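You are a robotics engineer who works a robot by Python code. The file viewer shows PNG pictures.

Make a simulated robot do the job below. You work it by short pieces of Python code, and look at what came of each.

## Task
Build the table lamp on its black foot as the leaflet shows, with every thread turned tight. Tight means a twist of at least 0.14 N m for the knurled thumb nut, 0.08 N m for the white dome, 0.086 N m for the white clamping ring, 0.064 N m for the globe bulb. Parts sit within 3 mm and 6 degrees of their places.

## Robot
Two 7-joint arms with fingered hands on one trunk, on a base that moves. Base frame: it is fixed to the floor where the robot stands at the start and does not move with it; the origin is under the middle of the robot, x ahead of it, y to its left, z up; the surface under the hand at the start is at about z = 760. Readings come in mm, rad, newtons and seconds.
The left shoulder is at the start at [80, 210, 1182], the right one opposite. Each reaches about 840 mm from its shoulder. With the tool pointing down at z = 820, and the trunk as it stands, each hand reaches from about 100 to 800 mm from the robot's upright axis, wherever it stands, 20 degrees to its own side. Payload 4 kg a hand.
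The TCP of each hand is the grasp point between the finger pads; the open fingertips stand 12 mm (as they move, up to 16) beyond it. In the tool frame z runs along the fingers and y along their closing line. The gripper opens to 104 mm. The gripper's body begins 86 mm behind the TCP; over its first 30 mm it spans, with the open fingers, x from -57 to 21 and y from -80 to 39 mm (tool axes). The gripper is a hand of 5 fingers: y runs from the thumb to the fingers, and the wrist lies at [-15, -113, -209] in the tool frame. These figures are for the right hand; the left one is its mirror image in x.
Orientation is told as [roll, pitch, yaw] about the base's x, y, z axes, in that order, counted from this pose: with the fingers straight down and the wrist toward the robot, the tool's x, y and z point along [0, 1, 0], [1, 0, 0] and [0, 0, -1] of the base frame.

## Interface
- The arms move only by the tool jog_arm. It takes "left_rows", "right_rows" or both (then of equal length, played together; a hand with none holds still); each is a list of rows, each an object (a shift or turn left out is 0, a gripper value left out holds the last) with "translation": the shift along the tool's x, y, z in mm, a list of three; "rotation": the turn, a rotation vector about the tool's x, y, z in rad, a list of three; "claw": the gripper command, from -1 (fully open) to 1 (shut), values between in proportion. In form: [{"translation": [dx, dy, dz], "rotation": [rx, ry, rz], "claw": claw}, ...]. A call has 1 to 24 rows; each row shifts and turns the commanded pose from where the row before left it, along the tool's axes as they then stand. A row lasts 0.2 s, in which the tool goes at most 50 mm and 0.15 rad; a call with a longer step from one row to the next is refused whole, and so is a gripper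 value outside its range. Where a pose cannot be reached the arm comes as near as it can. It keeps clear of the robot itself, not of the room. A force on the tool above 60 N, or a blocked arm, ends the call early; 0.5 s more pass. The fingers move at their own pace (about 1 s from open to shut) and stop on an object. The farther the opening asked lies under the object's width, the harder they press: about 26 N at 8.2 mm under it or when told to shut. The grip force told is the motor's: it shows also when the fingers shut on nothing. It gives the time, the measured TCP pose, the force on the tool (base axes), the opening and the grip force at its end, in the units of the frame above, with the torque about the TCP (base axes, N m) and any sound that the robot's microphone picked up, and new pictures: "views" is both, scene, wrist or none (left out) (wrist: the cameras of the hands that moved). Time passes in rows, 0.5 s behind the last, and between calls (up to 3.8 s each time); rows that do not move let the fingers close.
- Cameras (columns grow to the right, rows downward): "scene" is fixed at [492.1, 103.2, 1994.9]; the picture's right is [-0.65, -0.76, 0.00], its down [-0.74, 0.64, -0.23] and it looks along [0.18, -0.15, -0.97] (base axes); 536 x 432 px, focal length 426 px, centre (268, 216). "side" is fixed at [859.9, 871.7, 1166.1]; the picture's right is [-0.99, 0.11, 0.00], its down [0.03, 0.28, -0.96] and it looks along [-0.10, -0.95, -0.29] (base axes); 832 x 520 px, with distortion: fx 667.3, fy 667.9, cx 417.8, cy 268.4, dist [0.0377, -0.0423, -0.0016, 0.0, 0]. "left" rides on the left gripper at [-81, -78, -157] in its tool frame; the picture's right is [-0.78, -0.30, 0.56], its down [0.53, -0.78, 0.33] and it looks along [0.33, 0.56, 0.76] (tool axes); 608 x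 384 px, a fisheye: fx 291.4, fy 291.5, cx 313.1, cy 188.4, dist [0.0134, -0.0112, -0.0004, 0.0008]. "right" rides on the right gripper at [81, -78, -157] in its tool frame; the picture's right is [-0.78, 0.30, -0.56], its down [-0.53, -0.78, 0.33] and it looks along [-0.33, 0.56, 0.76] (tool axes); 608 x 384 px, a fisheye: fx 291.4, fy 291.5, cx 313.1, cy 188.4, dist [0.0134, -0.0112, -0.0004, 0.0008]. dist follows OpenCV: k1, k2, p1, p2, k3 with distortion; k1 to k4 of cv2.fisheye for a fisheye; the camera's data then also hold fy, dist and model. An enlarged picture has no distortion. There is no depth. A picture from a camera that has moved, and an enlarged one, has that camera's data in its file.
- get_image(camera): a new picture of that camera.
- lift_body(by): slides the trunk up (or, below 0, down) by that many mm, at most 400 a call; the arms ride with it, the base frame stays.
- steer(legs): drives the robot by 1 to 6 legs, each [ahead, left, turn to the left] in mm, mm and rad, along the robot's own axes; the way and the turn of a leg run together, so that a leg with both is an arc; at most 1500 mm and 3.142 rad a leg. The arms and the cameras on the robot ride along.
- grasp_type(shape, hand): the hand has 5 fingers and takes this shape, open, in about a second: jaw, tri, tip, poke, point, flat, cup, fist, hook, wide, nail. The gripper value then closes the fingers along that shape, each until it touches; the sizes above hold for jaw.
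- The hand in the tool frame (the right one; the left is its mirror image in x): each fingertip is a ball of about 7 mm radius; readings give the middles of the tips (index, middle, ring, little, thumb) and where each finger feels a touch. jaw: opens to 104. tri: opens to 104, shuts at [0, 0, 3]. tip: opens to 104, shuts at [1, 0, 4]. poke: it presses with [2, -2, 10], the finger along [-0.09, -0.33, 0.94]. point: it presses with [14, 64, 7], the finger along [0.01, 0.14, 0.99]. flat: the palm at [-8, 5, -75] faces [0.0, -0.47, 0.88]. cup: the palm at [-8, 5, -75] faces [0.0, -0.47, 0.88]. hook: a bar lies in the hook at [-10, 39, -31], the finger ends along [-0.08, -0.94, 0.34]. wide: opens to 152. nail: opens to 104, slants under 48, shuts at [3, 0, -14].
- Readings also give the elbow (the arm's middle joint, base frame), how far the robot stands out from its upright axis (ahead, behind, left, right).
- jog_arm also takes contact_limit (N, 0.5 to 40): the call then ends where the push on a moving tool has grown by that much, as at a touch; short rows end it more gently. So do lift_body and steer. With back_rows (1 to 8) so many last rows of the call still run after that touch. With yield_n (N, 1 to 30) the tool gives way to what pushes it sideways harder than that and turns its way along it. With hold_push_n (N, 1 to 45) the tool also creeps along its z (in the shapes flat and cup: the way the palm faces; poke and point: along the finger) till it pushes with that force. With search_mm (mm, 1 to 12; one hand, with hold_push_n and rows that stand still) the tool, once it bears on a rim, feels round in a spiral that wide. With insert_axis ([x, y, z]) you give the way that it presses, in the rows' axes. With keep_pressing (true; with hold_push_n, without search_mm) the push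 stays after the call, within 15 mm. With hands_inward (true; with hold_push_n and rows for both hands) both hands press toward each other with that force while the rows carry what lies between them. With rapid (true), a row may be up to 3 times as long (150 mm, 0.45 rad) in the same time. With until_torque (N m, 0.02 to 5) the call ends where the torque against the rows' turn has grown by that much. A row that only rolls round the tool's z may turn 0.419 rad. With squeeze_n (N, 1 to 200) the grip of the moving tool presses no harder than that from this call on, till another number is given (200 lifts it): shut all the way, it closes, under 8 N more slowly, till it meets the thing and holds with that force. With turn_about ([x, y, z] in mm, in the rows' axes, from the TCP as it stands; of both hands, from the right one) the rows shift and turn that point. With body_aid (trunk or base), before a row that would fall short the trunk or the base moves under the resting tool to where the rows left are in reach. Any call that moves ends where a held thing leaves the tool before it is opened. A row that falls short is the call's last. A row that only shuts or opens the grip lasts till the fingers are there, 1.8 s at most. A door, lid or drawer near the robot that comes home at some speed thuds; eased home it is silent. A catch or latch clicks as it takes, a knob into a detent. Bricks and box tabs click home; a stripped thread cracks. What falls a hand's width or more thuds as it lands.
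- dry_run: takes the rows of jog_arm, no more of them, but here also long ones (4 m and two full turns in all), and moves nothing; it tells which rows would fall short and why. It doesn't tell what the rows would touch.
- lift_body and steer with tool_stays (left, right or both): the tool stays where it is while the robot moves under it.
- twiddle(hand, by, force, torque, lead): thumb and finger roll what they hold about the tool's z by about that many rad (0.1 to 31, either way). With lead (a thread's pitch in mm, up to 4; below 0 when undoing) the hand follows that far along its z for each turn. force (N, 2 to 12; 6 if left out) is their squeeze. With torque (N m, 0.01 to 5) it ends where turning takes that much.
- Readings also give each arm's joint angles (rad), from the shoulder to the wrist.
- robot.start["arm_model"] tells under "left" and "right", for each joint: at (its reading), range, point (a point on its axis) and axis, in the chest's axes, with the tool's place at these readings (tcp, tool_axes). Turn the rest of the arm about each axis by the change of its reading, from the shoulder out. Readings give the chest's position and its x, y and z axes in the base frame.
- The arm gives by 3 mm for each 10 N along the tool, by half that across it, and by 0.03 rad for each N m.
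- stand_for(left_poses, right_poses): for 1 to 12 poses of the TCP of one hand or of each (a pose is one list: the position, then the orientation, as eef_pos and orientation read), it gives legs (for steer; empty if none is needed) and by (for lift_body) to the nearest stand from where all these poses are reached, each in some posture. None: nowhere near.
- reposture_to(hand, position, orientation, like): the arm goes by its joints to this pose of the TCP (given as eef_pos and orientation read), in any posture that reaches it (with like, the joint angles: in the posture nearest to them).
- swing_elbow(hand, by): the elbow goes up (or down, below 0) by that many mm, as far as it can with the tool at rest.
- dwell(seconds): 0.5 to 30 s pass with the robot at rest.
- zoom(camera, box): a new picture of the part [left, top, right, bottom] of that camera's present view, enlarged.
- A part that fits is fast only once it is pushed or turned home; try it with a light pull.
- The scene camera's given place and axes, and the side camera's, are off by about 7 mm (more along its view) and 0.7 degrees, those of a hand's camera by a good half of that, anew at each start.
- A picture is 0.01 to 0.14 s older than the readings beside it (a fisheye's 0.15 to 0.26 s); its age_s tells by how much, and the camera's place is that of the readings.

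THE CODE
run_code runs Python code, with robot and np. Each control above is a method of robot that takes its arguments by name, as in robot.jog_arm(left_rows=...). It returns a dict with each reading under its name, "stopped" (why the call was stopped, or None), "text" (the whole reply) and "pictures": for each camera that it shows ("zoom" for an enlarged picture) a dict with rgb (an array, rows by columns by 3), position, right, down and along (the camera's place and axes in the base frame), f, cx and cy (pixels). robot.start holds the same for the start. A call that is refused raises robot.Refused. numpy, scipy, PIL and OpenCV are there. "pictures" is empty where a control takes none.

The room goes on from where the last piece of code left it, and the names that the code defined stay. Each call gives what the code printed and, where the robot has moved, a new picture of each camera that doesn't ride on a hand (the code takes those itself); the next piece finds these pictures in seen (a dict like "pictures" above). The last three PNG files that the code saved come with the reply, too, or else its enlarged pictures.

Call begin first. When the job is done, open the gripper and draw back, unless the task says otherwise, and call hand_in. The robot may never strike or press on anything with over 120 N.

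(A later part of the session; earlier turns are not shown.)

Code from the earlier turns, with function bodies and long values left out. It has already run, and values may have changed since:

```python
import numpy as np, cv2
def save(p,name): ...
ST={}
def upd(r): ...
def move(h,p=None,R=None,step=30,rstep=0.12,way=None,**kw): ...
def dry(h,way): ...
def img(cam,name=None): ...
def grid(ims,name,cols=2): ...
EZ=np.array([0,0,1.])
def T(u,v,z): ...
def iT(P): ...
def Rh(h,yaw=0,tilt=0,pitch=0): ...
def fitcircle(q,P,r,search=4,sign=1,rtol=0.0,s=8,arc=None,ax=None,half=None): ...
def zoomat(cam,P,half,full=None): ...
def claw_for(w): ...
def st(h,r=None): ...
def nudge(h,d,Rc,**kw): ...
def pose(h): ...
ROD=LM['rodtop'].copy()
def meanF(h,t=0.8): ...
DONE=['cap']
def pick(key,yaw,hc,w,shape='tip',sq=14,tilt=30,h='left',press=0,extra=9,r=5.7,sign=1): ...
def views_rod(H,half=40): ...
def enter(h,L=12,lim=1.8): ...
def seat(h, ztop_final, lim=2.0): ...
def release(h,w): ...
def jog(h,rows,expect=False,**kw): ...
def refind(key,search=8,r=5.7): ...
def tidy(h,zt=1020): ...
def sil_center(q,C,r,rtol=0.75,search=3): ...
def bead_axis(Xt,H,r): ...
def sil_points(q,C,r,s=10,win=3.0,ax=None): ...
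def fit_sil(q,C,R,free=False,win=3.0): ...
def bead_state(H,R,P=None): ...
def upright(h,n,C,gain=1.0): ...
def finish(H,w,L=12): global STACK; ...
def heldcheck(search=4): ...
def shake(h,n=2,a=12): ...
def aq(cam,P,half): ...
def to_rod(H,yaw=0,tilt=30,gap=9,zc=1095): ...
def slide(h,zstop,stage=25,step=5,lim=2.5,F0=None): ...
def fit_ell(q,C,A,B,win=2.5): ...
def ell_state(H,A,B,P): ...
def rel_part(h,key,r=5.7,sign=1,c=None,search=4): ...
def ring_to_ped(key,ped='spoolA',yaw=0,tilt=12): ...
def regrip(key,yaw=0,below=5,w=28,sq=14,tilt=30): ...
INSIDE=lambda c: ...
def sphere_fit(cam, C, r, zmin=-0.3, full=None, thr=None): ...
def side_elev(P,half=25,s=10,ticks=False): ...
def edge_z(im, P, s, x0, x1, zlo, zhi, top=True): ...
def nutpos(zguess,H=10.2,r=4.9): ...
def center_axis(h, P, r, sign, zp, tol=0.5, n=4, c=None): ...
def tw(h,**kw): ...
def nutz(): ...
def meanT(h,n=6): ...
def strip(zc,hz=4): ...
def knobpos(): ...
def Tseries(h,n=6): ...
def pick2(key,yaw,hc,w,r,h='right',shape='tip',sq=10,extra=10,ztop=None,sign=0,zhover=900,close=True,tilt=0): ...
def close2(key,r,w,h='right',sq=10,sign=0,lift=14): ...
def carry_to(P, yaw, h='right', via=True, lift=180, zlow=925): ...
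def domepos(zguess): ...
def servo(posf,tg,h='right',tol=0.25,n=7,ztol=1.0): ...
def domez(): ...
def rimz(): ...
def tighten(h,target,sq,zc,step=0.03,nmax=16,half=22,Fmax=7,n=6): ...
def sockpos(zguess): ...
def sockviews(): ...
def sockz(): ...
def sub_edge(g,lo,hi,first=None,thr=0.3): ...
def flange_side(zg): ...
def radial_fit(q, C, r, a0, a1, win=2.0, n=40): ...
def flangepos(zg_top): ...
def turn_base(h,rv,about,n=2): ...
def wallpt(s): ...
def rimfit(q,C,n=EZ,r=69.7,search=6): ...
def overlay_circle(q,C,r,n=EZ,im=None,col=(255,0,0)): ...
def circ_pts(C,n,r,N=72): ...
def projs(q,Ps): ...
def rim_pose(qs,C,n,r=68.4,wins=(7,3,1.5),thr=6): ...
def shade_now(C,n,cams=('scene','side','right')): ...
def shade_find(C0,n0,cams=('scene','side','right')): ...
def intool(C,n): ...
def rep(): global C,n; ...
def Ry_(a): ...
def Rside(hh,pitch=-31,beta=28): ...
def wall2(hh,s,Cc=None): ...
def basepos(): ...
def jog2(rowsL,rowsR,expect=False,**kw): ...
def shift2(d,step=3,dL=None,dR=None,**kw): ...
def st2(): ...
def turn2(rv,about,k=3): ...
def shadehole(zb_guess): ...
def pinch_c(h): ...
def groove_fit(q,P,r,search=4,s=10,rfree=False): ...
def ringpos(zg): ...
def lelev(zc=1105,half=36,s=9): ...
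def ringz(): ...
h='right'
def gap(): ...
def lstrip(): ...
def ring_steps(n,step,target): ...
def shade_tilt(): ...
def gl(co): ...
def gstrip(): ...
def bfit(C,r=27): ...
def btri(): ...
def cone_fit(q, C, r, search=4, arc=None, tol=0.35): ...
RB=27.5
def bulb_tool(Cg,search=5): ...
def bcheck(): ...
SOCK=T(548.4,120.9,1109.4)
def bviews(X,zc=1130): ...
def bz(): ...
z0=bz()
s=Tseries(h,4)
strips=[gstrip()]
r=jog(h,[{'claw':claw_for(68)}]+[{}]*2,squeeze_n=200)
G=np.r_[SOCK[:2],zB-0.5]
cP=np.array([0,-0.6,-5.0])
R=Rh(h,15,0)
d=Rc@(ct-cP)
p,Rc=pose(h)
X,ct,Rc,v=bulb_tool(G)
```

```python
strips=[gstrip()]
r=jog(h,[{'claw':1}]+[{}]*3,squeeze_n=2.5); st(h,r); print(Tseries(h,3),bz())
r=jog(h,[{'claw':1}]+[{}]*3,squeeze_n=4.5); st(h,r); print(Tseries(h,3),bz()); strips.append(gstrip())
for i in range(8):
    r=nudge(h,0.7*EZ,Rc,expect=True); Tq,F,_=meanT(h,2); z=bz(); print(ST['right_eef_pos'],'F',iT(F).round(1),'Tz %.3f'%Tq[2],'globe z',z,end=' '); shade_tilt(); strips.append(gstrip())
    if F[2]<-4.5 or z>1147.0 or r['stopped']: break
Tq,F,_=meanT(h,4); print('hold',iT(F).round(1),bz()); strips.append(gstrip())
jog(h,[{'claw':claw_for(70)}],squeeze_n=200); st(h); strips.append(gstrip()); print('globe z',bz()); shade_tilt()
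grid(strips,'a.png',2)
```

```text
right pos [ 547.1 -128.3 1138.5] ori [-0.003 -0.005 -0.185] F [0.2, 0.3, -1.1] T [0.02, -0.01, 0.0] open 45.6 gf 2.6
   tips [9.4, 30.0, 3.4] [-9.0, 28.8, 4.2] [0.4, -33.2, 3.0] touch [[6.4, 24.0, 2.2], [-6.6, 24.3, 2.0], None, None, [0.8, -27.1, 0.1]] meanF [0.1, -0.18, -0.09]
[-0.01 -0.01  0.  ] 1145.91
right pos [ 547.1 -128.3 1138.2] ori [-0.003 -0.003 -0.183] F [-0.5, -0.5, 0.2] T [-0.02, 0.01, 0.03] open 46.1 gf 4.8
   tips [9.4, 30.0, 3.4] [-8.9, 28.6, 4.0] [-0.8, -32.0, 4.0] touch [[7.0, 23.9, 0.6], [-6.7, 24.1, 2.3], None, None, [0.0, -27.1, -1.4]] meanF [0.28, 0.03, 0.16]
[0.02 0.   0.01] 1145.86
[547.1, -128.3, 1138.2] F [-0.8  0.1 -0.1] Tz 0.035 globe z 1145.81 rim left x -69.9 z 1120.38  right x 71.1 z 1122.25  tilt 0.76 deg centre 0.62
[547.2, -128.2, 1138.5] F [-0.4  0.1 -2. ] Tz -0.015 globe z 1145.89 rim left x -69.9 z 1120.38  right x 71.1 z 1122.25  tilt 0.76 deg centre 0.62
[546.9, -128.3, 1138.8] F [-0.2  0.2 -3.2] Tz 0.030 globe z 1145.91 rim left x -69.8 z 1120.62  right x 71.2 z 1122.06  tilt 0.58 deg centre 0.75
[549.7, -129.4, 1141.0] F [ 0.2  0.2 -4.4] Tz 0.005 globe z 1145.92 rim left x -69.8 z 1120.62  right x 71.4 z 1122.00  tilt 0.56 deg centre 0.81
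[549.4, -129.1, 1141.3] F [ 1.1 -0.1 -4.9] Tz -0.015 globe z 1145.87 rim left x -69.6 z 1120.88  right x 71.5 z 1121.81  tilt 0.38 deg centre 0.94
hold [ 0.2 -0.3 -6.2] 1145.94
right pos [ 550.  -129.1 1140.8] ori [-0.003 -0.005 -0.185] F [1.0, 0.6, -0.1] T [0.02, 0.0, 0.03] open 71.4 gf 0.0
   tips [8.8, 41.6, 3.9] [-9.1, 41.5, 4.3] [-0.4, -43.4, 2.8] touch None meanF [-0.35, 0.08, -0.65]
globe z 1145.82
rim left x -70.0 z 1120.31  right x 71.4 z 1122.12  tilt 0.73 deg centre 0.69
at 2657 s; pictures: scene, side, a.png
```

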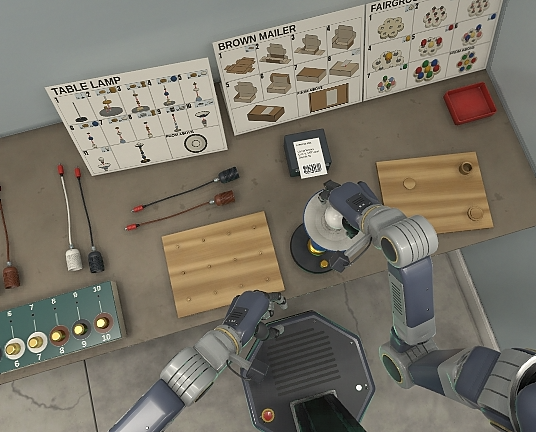

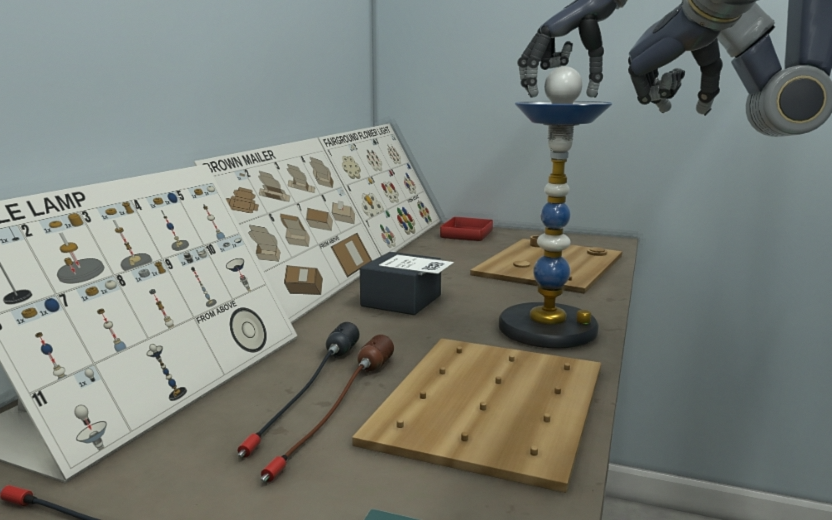

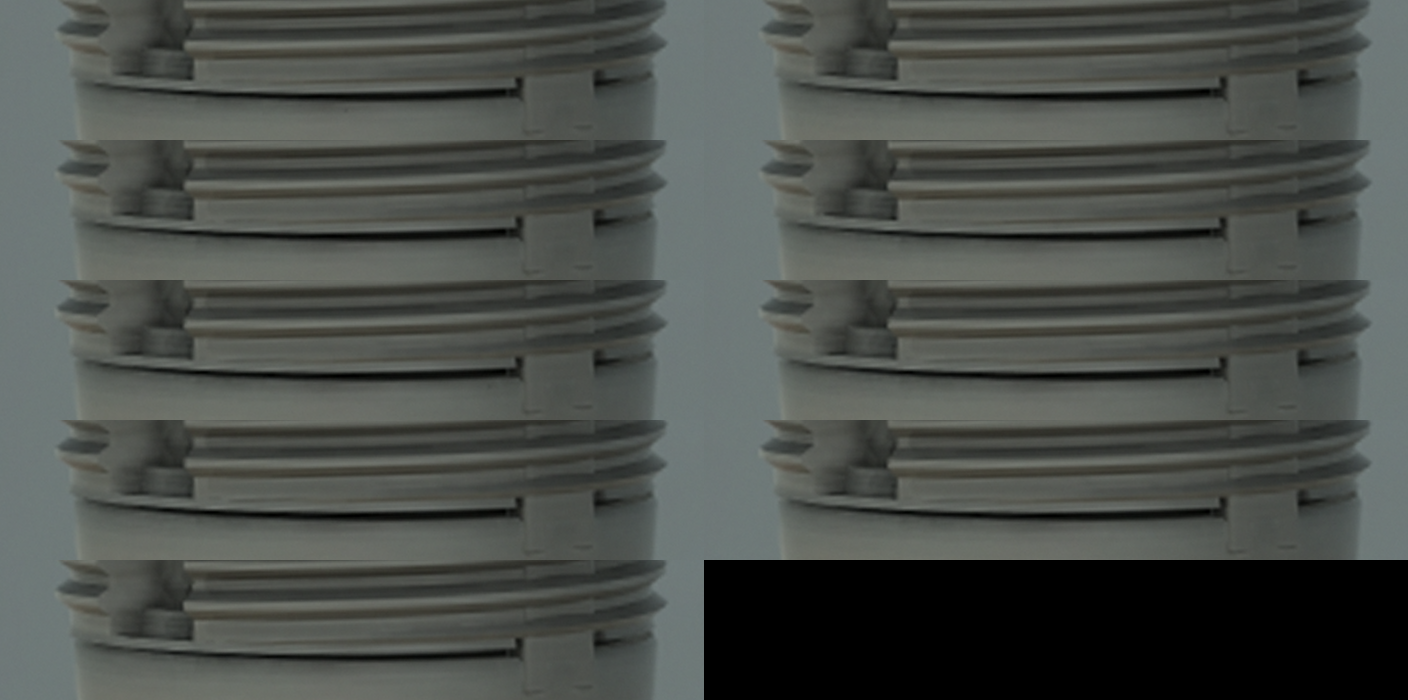

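```python
p,Rc=pose(h); move(h,p+60*EZ,step=6,contact_limit=3)
p,Rc=pose(h); way=[(T(500,-60,1215),Rh(h,15,0))]; print(dry(h,way)[:60]); move(h,way=way,step=15,contact_limit=4); upd(robot.dwell(seconds=0.5)); st(h)
def measure():
    G=np.r_[SOCK[:2],zB-0.3]; out=[]
    for cam in('scene','left'):
        o,ax,al,fr,v=cone_fit(aq(cam,G,44),G,RB); out.append((o,ax)); 
        if cam=='scene': Y=o+ax*(G[2]-o[2])/ax[2]; print('globe by scene',iT(Y).round(2),'inl %.2f'%fr); vv=v
    imL,imS,d,zg=bviews(G)
    P=np.r_[SOCK[:2],1121.3]; q=aq('scene',P,85); X,rr,sc,vis=fitcircle(q,P,70.0,4,0,rtol=0.03,s=5); print('shade rim by scene',iT(X).round(2),'r %.2f sc %.2f'%(rr,sc))
    shade_tilt(); return vv,vis
vv,vis=measure(); print('ROD',iT(ROD).round(2),'knob',knobpos())
grid([vv,vis,side_elev(np.r_[SOCK[:2],1105],80,5,True)[0],lelev(1120,80,5)],'a.png',2)
```

```text
every row is in reach
right fingertips at the last pose, as 
right pos [ 425.1 -270.9 1213.9] ori [-0.003 -0.005 -0.185] F [0.6, -0.3, -0.1] T [0.02, -0.02, -0.01] open 71.4 gf 0.1
   tips [8.8, 41.6, 3.9] [-9.1, 41.5, 4.3] [-0.4, -43.4, 2.8] touch None meanF [-0.03, -0.04, 0.38]
globe by scene [ 549.92  119.78 1145.52] inl 0.70
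  globe: left 0.49 side -0.80 -> uv [ 1.06 -1.75] z(side) 1145.90 inl 0.81 0.80
shade rim by scene [ 546.98  120.16 1121.3 ] r 69.92 sc 0.90
rim left x -69.9 z 1120.50  right x 70.9 z 1122.25  tilt 0.71 deg centre 0.50
ROD [ 548.16  120.74 1057.83] knob (array([495.86, 116.96, 802.  ]), np.float64(9.0), 0.31)
at 2669 s; pictures: scene, side, a.png
```

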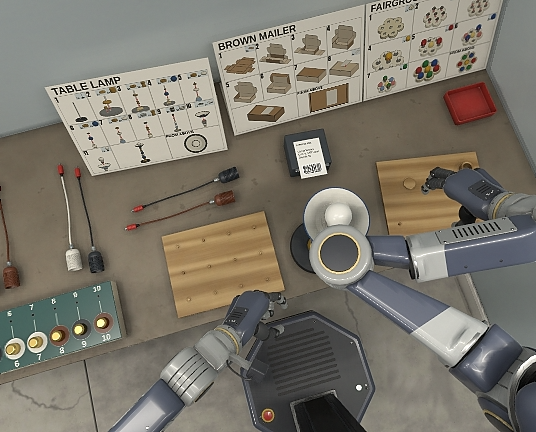

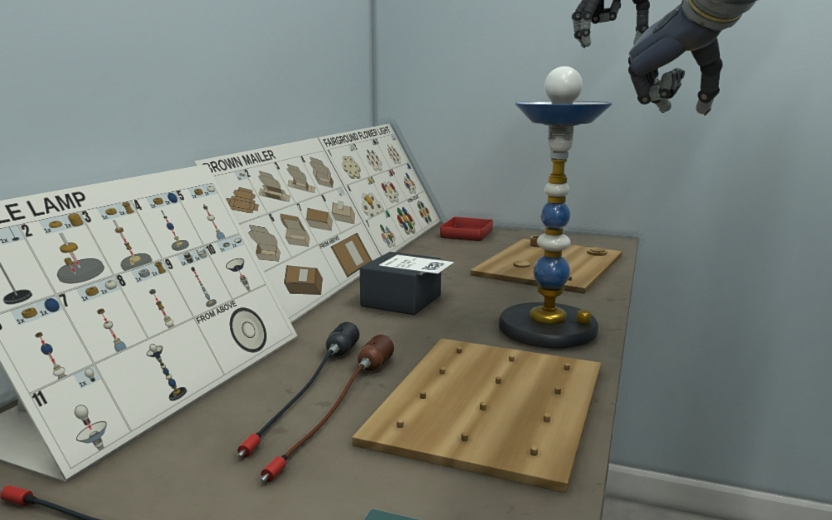

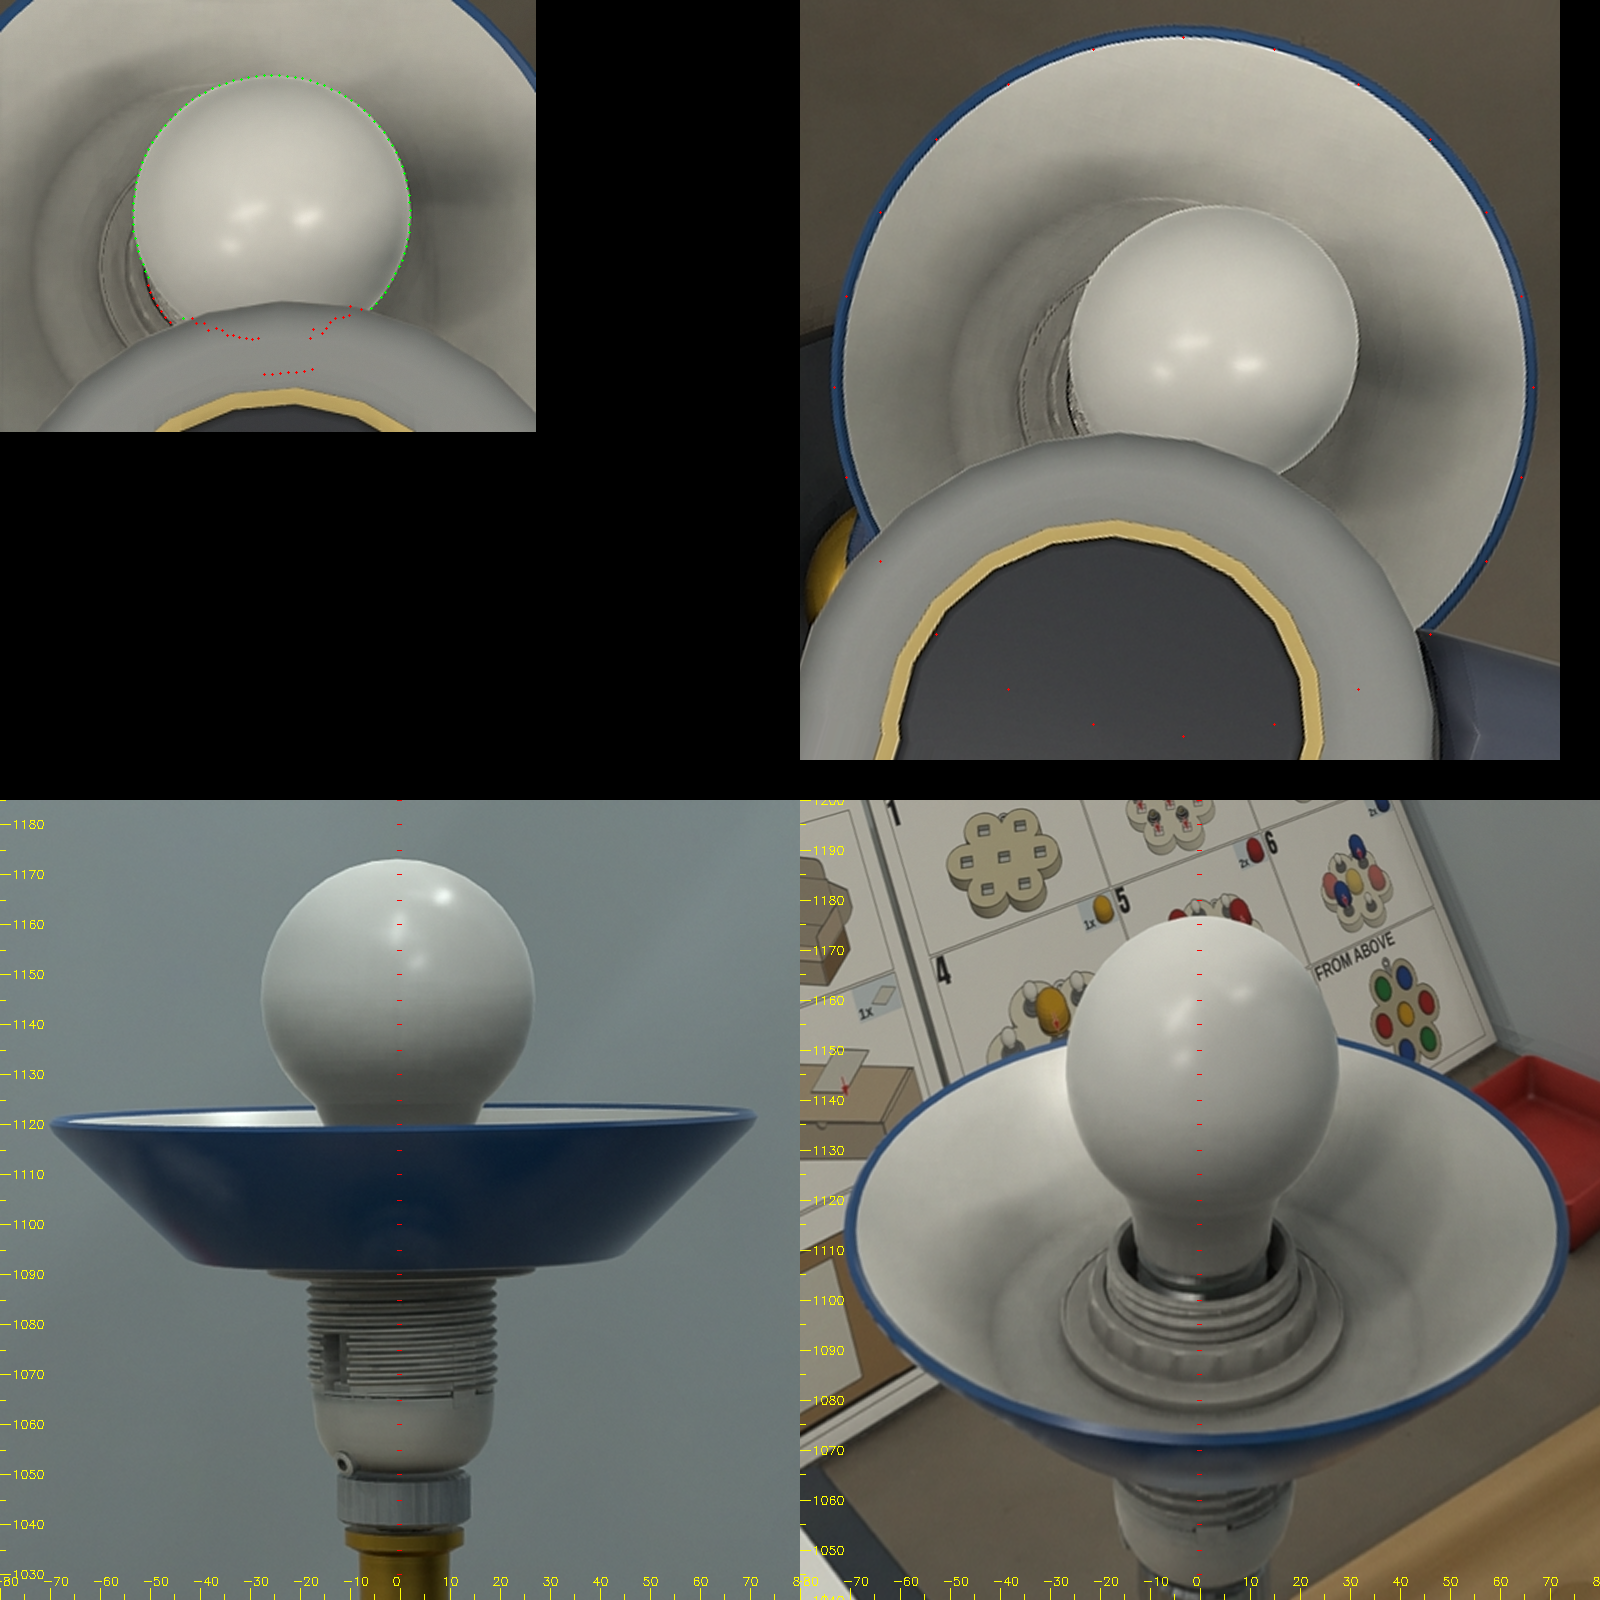

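```python
print('elbow',iT(ST['right_elbow']).round(),'joints',ST['right_joint angles'],'chest',iT(ST['chest position']).round())
am=robot.start['arm_model']['right']; print([ (j['range']) for j in am['joints']] if 'joints' in am else am)
print(ST.get("right joints allow a turn about the tool's z of"))
qs=img('side'); print(qs['rgb'].shape)
ql=img('left'); save(ql,'b.png')
```

```text
elbow [ 443.  179. 1340.] joints [-0.518, 1.319, 1.412, 2.238, -0.791, -2.014, -1.7] chest [ 124.  230. 1417.]
{'at': [0.99972, 0.77336, -0.7292, 2.25217, 0.7175, -2.01254, 0.33999], 'range': [[-1.8675, 1.8675], [-1.15192, 2.16421], [-2.56563, 2.56563], [0.03491, 2.56563], [-2.86234, 2.86234], [-2.00713, 2.00713], [-3.00197, 3.00197]], 'point': [[76.8, -209.4, 70.4], [77.0, -209.4, 0.4], [111.1, -262.3, -63.9], [173.9, -384.0, -224.4], [197.6, -344.9, -137.7], [283.1, -283.3, 37.0], [325.5, -283.3, -18.7]], 'axis': [[0.0025, -0.0005, -1.0], [-0.8413, -0.5406, -0.0019], [0.3794, -0.588, -0.7144], [-0.3708, -0.804, 0.4648], [0.4194, 0.3015, 0.8562], [0.2654, -0.9428, 0.202], [0.6054, -0.0001, -0.7959]], 'slides': [False, False, False, False, False, False, False], 'tcp': [397.6, -268.4, -171.7], 'tool_axes': [[0.0, 1.0, -0.0001], [1.0, 0.0, 0.0046], [0.0046, -0.0001, -1.0]]}
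[4.363, -1.396]
(520, 832, 3)
at 2669 s; pictures: b.png
```

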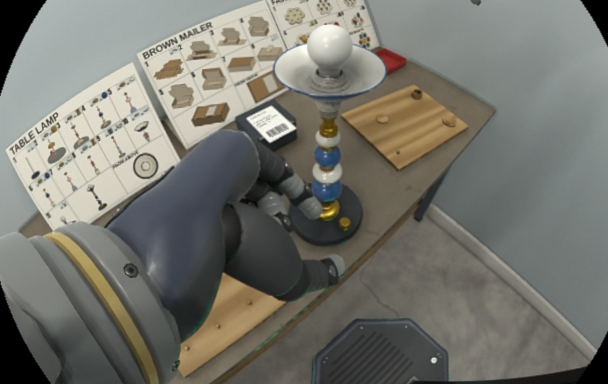

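```python
r=upd(robot.steer(legs=[[-160,0,0]])); print(r['stopped'], ST['robot x, y, heading'], iT(np.r_[ST['robot x, y, heading'][:2],0]).round()); st('right'); st('left'); print('elbow',iT(ST['right_elbow']).round())
G=np.r_[SOCK[:2],1145.6]; o,ax,al,fr,vv=cone_fit(aq('scene',G,44),G,RB); Y=o+ax*(G[2]-o[2])/ax[2]; print('globe by scene',iT(Y).round(2),'inl %.2f'%fr,'off',iT(Y-G).round(2))
P=np.r_[SOCK[:2],1121.3]; q=aq('scene',P,85)
for r_,sg in((68.6,0),(70.8,0)):
    X,rr,sc,vis=fitcircle(q,P,r_,3,sg,rtol=0.008,s=5); print('shade rim by scene',iT(X-P).round(2),'r %.2f sc %.2f'%(rr,sc))
print('knob',knobpos()); shade_tilt()
grid([vv,vis],'a.png',2)
```

```text
None [64.0, 221.3, -0.445] [-38. 227.   0.]
right pos [ 280.5 -201.2 1215.5] ori [-0.001 -0.001 -0.182] F [-0.3, 0.8, 0.0] T [0.03, 0.0, 0.03] open 71.4 gf 0.2
   tips [8.8, 41.6, 3.9] [-9.1, 41.5, 4.3] [-0.4, -43.4, 2.8] touch None meanF [-0.03, -0.04, 0.38]
left pos [ 328.7  163.8 1129.7] ori [-0.611 -0.006 -0.885] F [0.6, -0.2, 0.7] T [0.03, -0.01, -0.03] open 30.6 gf 0.1
   tips [0.2, 22.1, 4.2] [8.7, -3.6, -47.2] [0.4, -23.0, 3.0] touch None meanF [0.02, -0.26, -0.01]
elbow [ 283.  177. 1343.]
globe by scene [ 549.9  119.8 1145.6] inl 0.79 off [ 1.5 -1.1  0. ]
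shade rim by scene [ 0.3 -0.9  0. ] r 68.34 sc 1.96
shade rim by scene [ 0.22 -0.9   0.  ] r 70.59 sc 1.13
knob (array([491.3 , 121.24, 802.  ]), np.float64(9.35), 1.01)
rim left x -69.9 z 1120.50  right x 71.4 z 1122.12  tilt 0.66 deg centre 0.75
at 2671 s; pictures: scene, side, a.png
```

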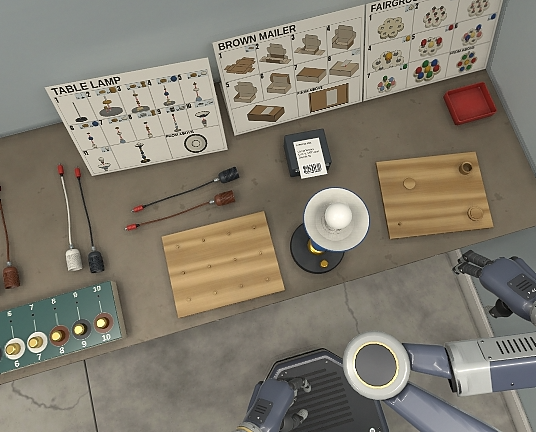

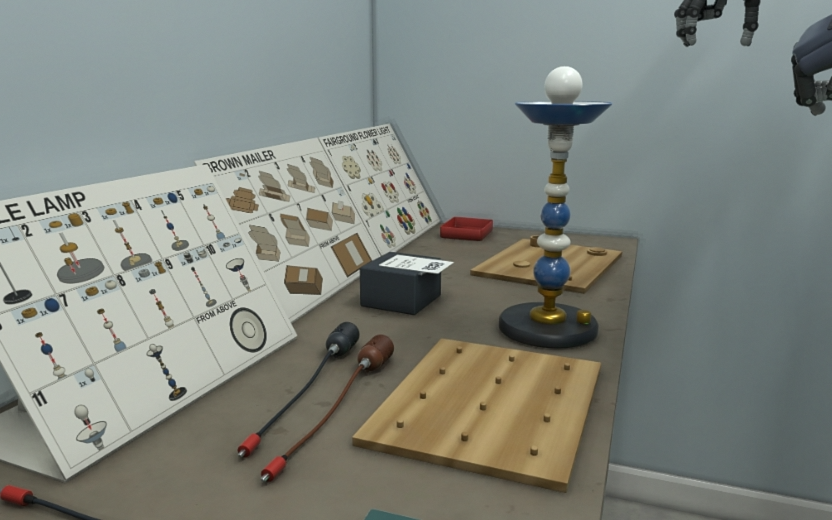

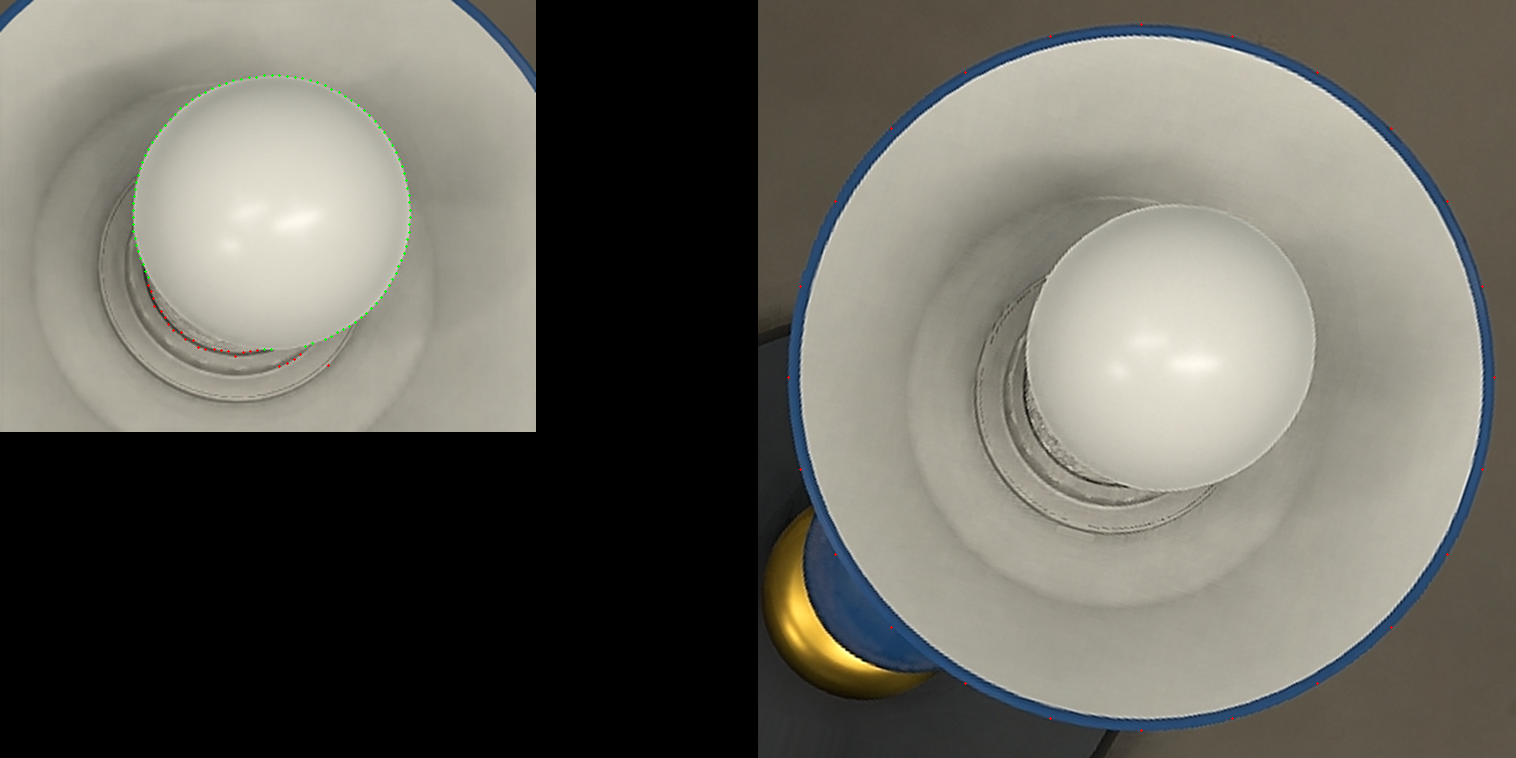

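```python
z1=robot.zoom(camera='side',box=[0,170,300,480])['pictures']['zoom']['rgb']
z2=robot.zoom(camera='side',box=[120,325,220,420])['pictures']['zoom']['rgb']
z3=robot.zoom(camera='side',box=[470,55,650,205])['pictures']['zoom']['rgb']
z4=robot.zoom(camera='side',box=[470,195,650,355])['pictures']['zoom']['rgb']
grid([z1,z2,z3,z4],'a.png',2)
z5=robot.zoom(camera='scene',box=[40,55,140,135])['pictures']['zoom']['rgb']
z6=robot.zoom(camera='scene',box=[130,50,230,130])['pictures']['zoom']['rgb']
z7=robot.zoom(camera='scene',box=[60,105,160,185])['pictures']['zoom']['rgb']
z8=robot.zoom(camera='scene',box=[135,95,235,175])['pictures']['zoom']['rgb']
grid([z5,z6,z7,z8],'b.png',2)
```

```text
at 2671 s; pictures: a.png, b.png
```

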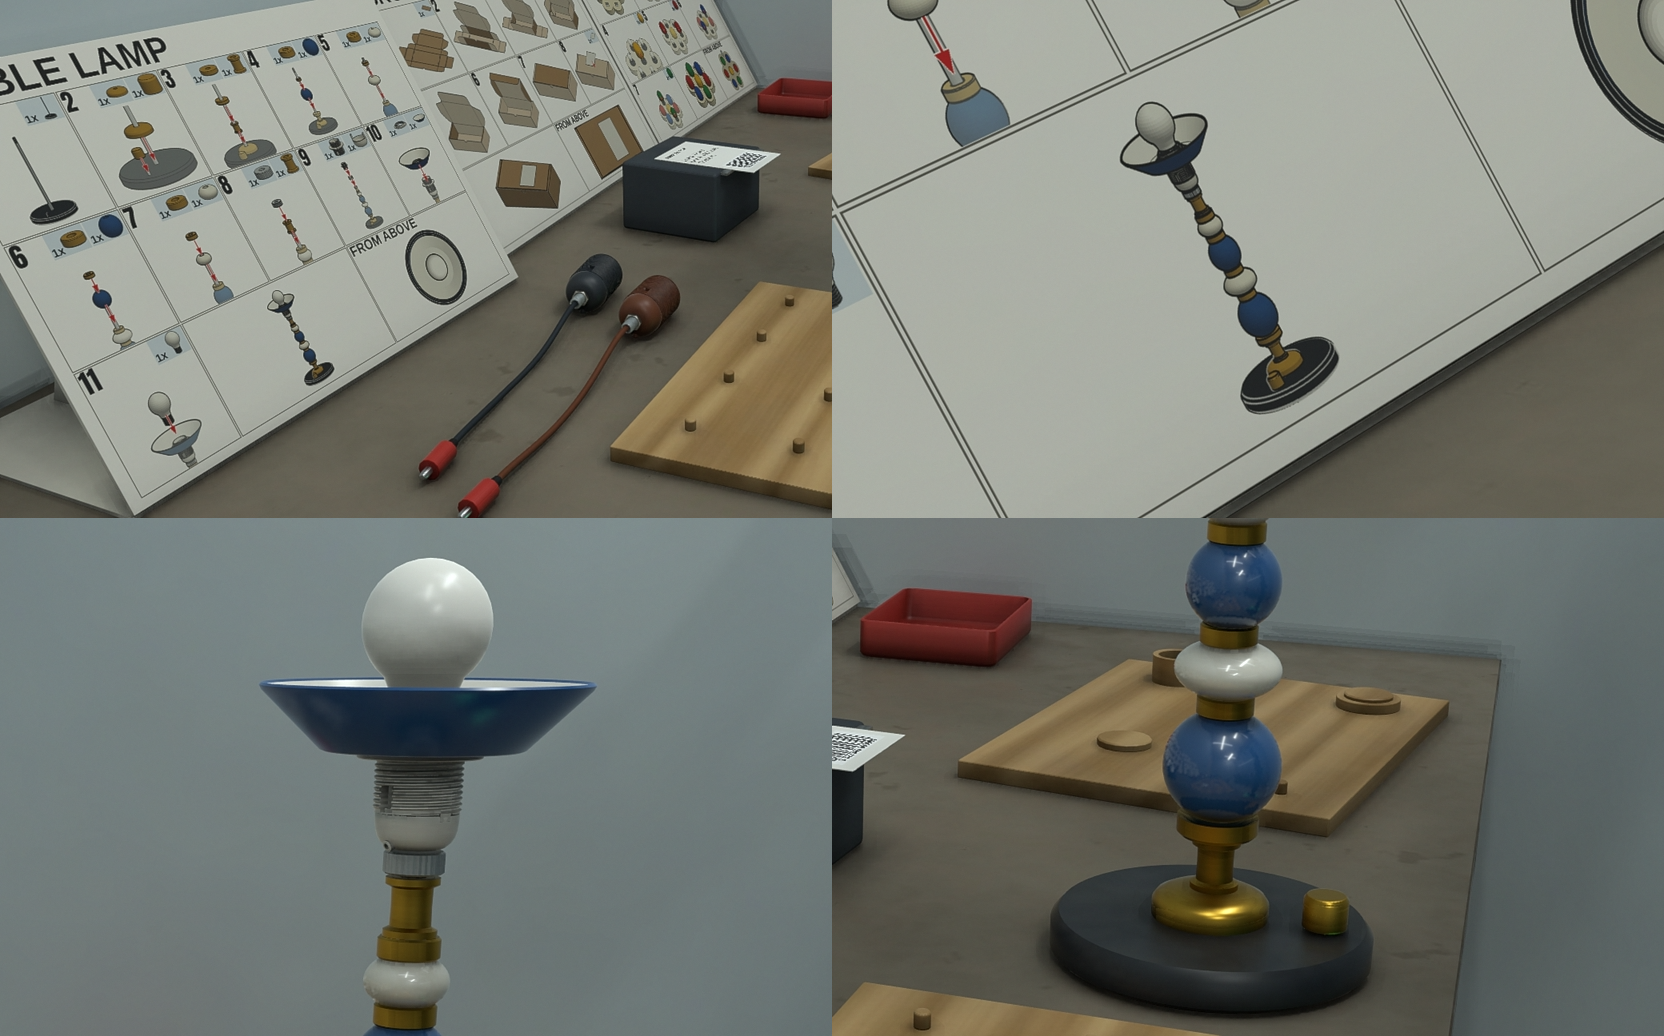

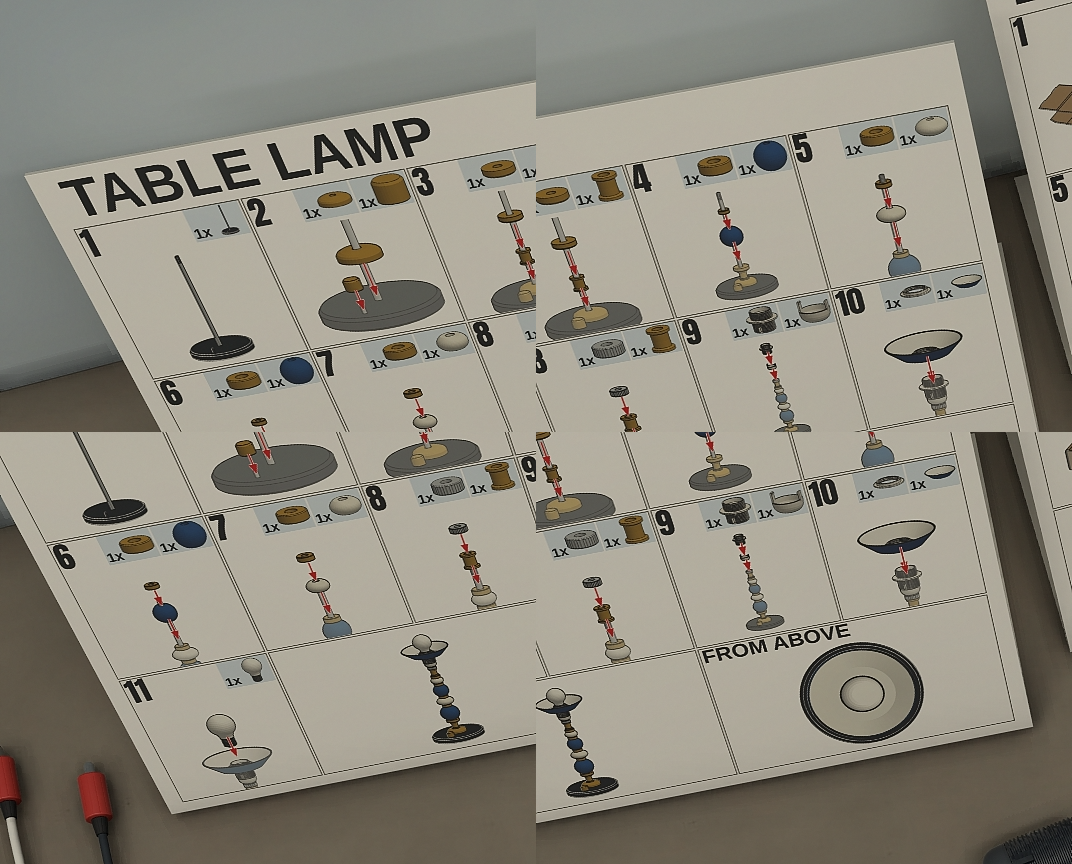

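```python
upd(robot.grasp_type(shape='jaw',hand='left')); r=jog('left',[{'claw':claw_for(72)}]+[{}]*2,squeeze_n=200); st('left',r); print(ST['left_fingertips'])
for yaw in (-15,-25,-40):
    RL=Rh('left',yaw,0)
    way=[(T(330,330,1235),RL),(T(470,215,1235),RL),(np.r_[SOCK[:2],1235],RL),(np.r_[SOCK[:2],1095],RL)]
    print(yaw,dry('left',way)[:330])
print(iT(ST['left_elbow']).round(),ST['left_joint angles'])
```

```text
left pos [ 329.7  163.1 1130.9] ori [-0.611 -0.006 -0.885] F [-0.1, 0.3, -0.1] T [0.0, 0.02, 0.05] open 73.3 gf 0.0
   tips [-6.8, 43.5, 3.7] [10.8, 42.8, 4.1] [0.3, -44.6, 2.7] touch None meanF [0.04, 0.32, 0.08]
[[-6.8, 43.5, 3.7], [10.8, 42.8, 4.1], [27.2, 44.2, 0.0], [41.4, 40.1, -12.0], [0.3, -44.6, 2.7]]
-15 every row is in reach
left fingertips at the last pose, as now bent (base frame): [[577.0, -160.0, 1091.0], [588.0, -147.0, 1091.0], [599.0, -135.0, 1095.0], [607.0, -122.0, 1107.0], [515.0, -99.0, 1092.0]]
-25 every row is in reach
left fingertips at the last pose, as now bent (base frame): [[571.0, -164.0, 1091.0], [584.0, -154.0, 1091.0], [597.0, -144.0, 1095.0], [607.0, -132.0, 1107.0], [520.0, -93.0, 1092.0]]
-40 every row is in reach
left fingertips at the last pose, as now bent (base frame): [[561.0, -169.0, 1091.0], [576.0, -162.0, 1091.0], [591.0, -156.0, 1095.0], [603.0, -147.0, 1107.0], [530.0, -87.0, 1092.0]]
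[  38.  720. 1321.] [1.531, 1.19, -2.241, 2.382, 0.897, -0.581, 0.759]
at 2673 s; pictures: scene, side
```

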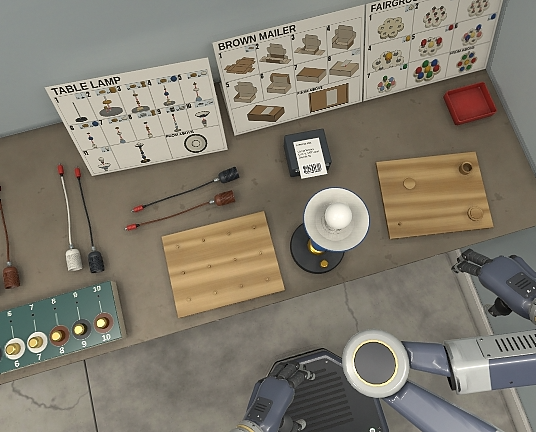

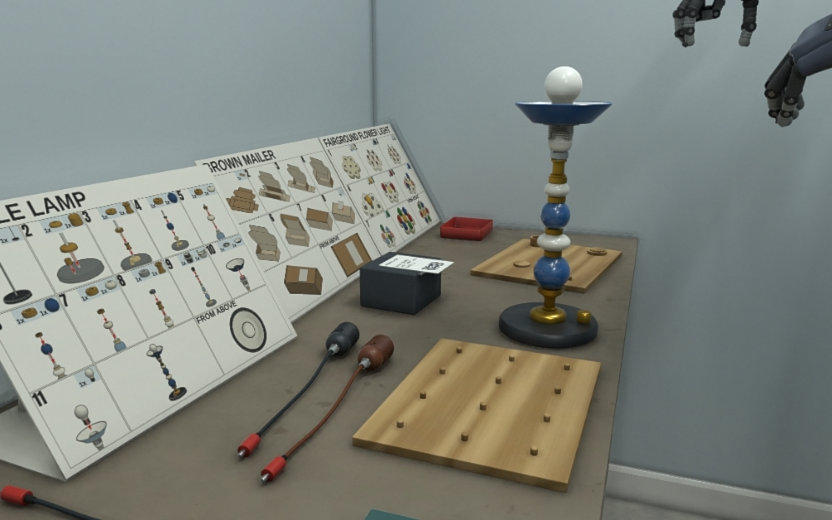

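```python
h='left'; RL=Rh('left',-25,0)
move(h,way=[(T(300,370,1200),Rh('left',-25,18)),(T(400,320,1240),RL)],step=16,rstep=0.07,contact_limit=5); st(h); print(iT(ST['left_elbow']).round(),iT(ST['right_elbow']).round(),ST['left_joint angles'])
G=T(549.9,119.8,1145.6)
move(h,np.r_[G[:2],1235],RL,step=14,contact_limit=3); upd(robot.dwell(seconds=0.5)); st(h); print(iT(ST['left_elbow']).round(),iT(ST['right_elbow']).round(),ST['left_joint angles'])
X,ct,Rc,v=bulb_tool(G,6)
grid([side_elev(np.r_[SOCK[:2],1200],110,3.6,True)[0],v],'a.png',2)
```

```text
left pos [ 501.3  115.4 1240.3] ori [ 0.    -0.001 -0.882] F [-0.1, 0.1, 0.6] T [0.02, 0.02, -0.02] open 73.3 gf 0.0
   tips [-6.8, 43.5, 3.7] [10.8, 42.8, 4.1] [0.3, -44.6, 2.7] touch None meanF None
[ 225.  671. 1465.] [ 283.  182. 1338.] [0.838, 1.751, -1.527, 2.084, 1.232, -1.098, 0.948]
left pos [ 546.8 -126.9 1234. ] ori [ 0.     0.001 -0.882] F [0.9, -0.2, 0.5] T [0.02, -0.02, 0.03] open 73.3 gf 0.0
   tips [-6.8, 43.5, 3.7] [10.8, 42.8, 4.1] [0.3, -44.6, 2.7] touch None meanF [-0.13, 0.04, -0.28]
[ 340.  466. 1446.] [ 286.  179. 1341.] [0.016, 1.658, -1.604, 1.159, 1.208, -1.098, 0.815]
  globe [ 548.4  120.6 1145.2] in tool [ 0.78  1.09 89.53] inl 0.91
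at 2695 s; pictures: scene, side, a.png
```

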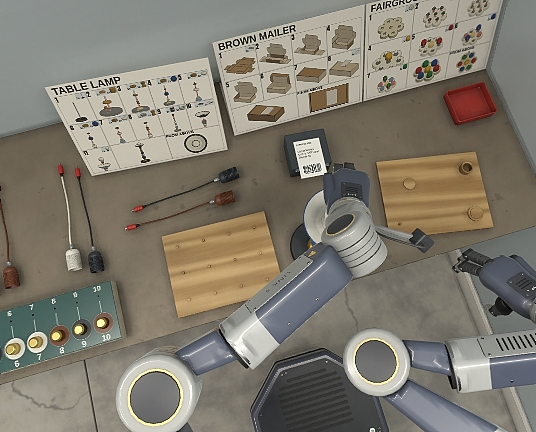

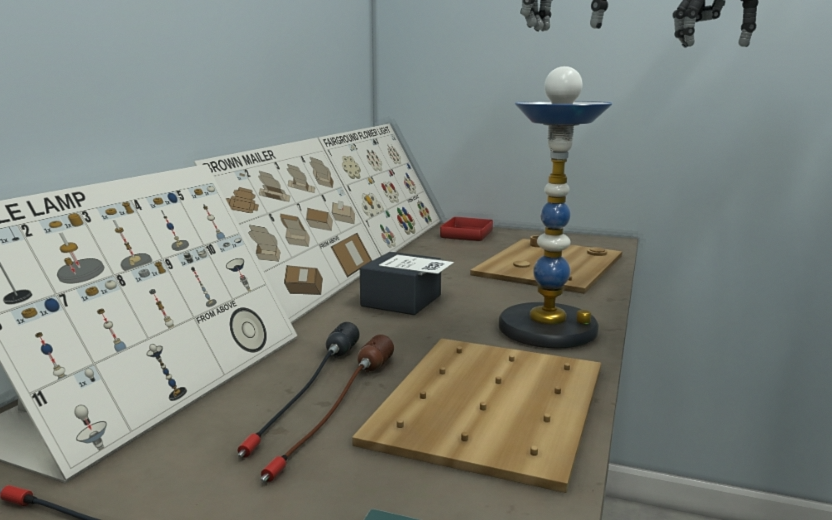

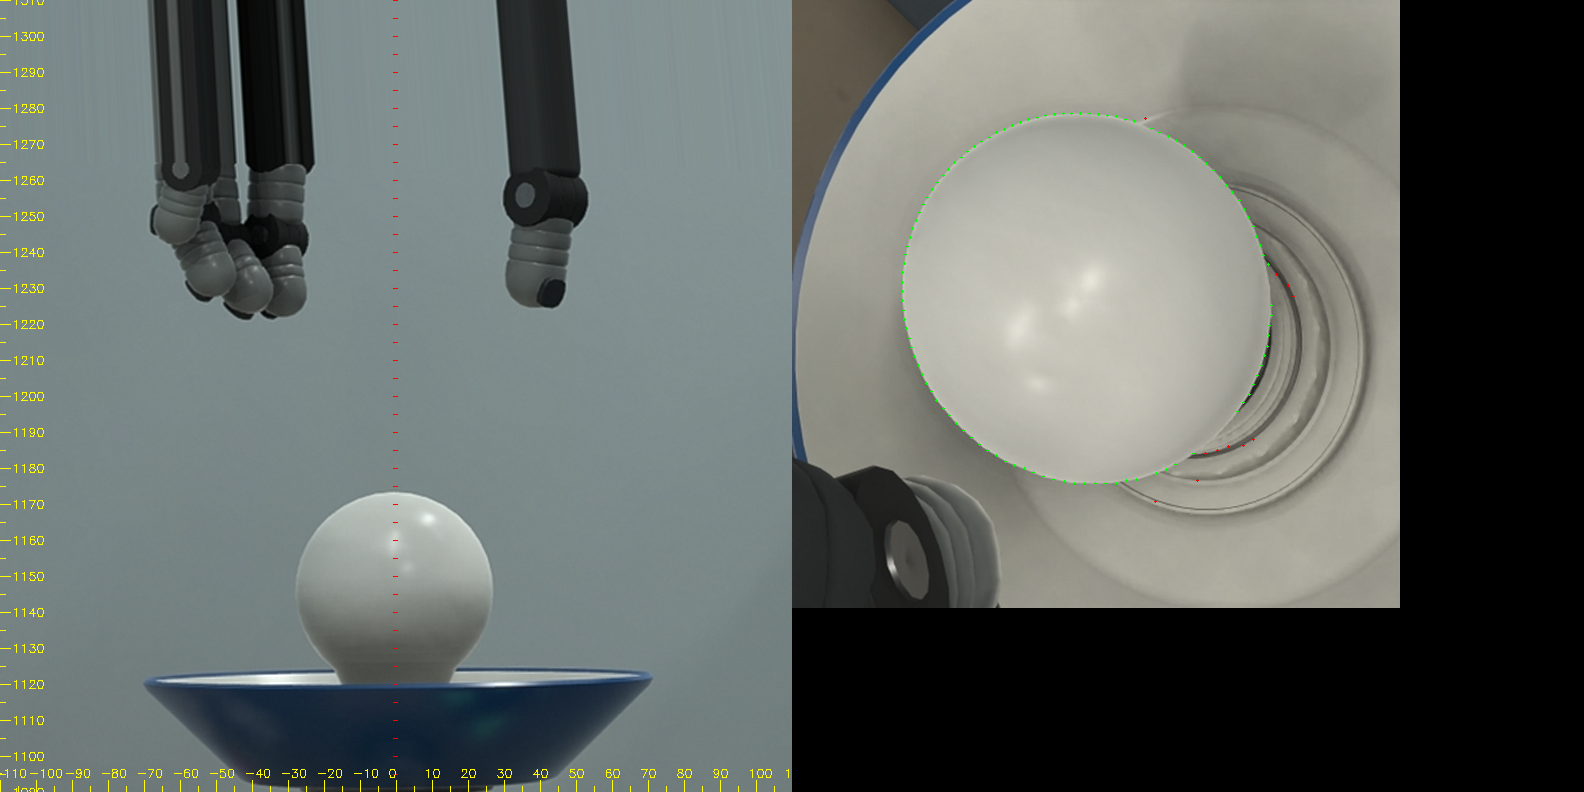

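```python
cJ=np.array([5.5,1.6]); d=Rc@np.r_[ct[:2]-cJ,0]; p,Rc=pose(h)
move(h,np.r_[(p+d)[:2],1170],RL,step=10,contact_limit=2.5); upd(robot.dwell(seconds=0.5)); X,ct,Rc,v=bulb_tool(G,6)
d=Rc@np.r_[ct[:2]-cJ,0]; p,Rc=pose(h)
move(h,np.r_[(p+0.8*d)[:2],1127],RL,step=4,contact_limit=2); upd(robot.dwell(seconds=0.5)); st(h); X,ct,Rc,v=bulb_tool(G,4); shade_tilt()
grid([side_elev(np.r_[SOCK[:2],1160],75,5.6,True)[0],zoomat('left',G-20*EZ,75)['rgb']],'a.png',2)
```

```text
globe [ 548.   119.6 1143.8] in tool [ 5.57  0.98 25.96] inl 0.63
left pos [ 543.1 -130.8 1127.3] ori [ 0.     0.001 -0.882] F [-0.7, 0.6, 1.1] T [-0.02, 0.01, -0.02] open 73.3 gf 0.1
   tips [-6.8, 43.5, 3.7] [10.8, 42.8, 4.1] [0.3, -44.6, 2.7] touch None meanF [0.35, 0.24, -0.56]
  globe [ 547.5  121.  1147.4] in tool [  4.45   0.09 -18.64] inl 0.48
rim left x -69.9 z 1120.38  right x 71.4 z 1122.06  tilt 0.68 deg centre 0.75
at 2702 s; pictures: scene, side, a.png
```

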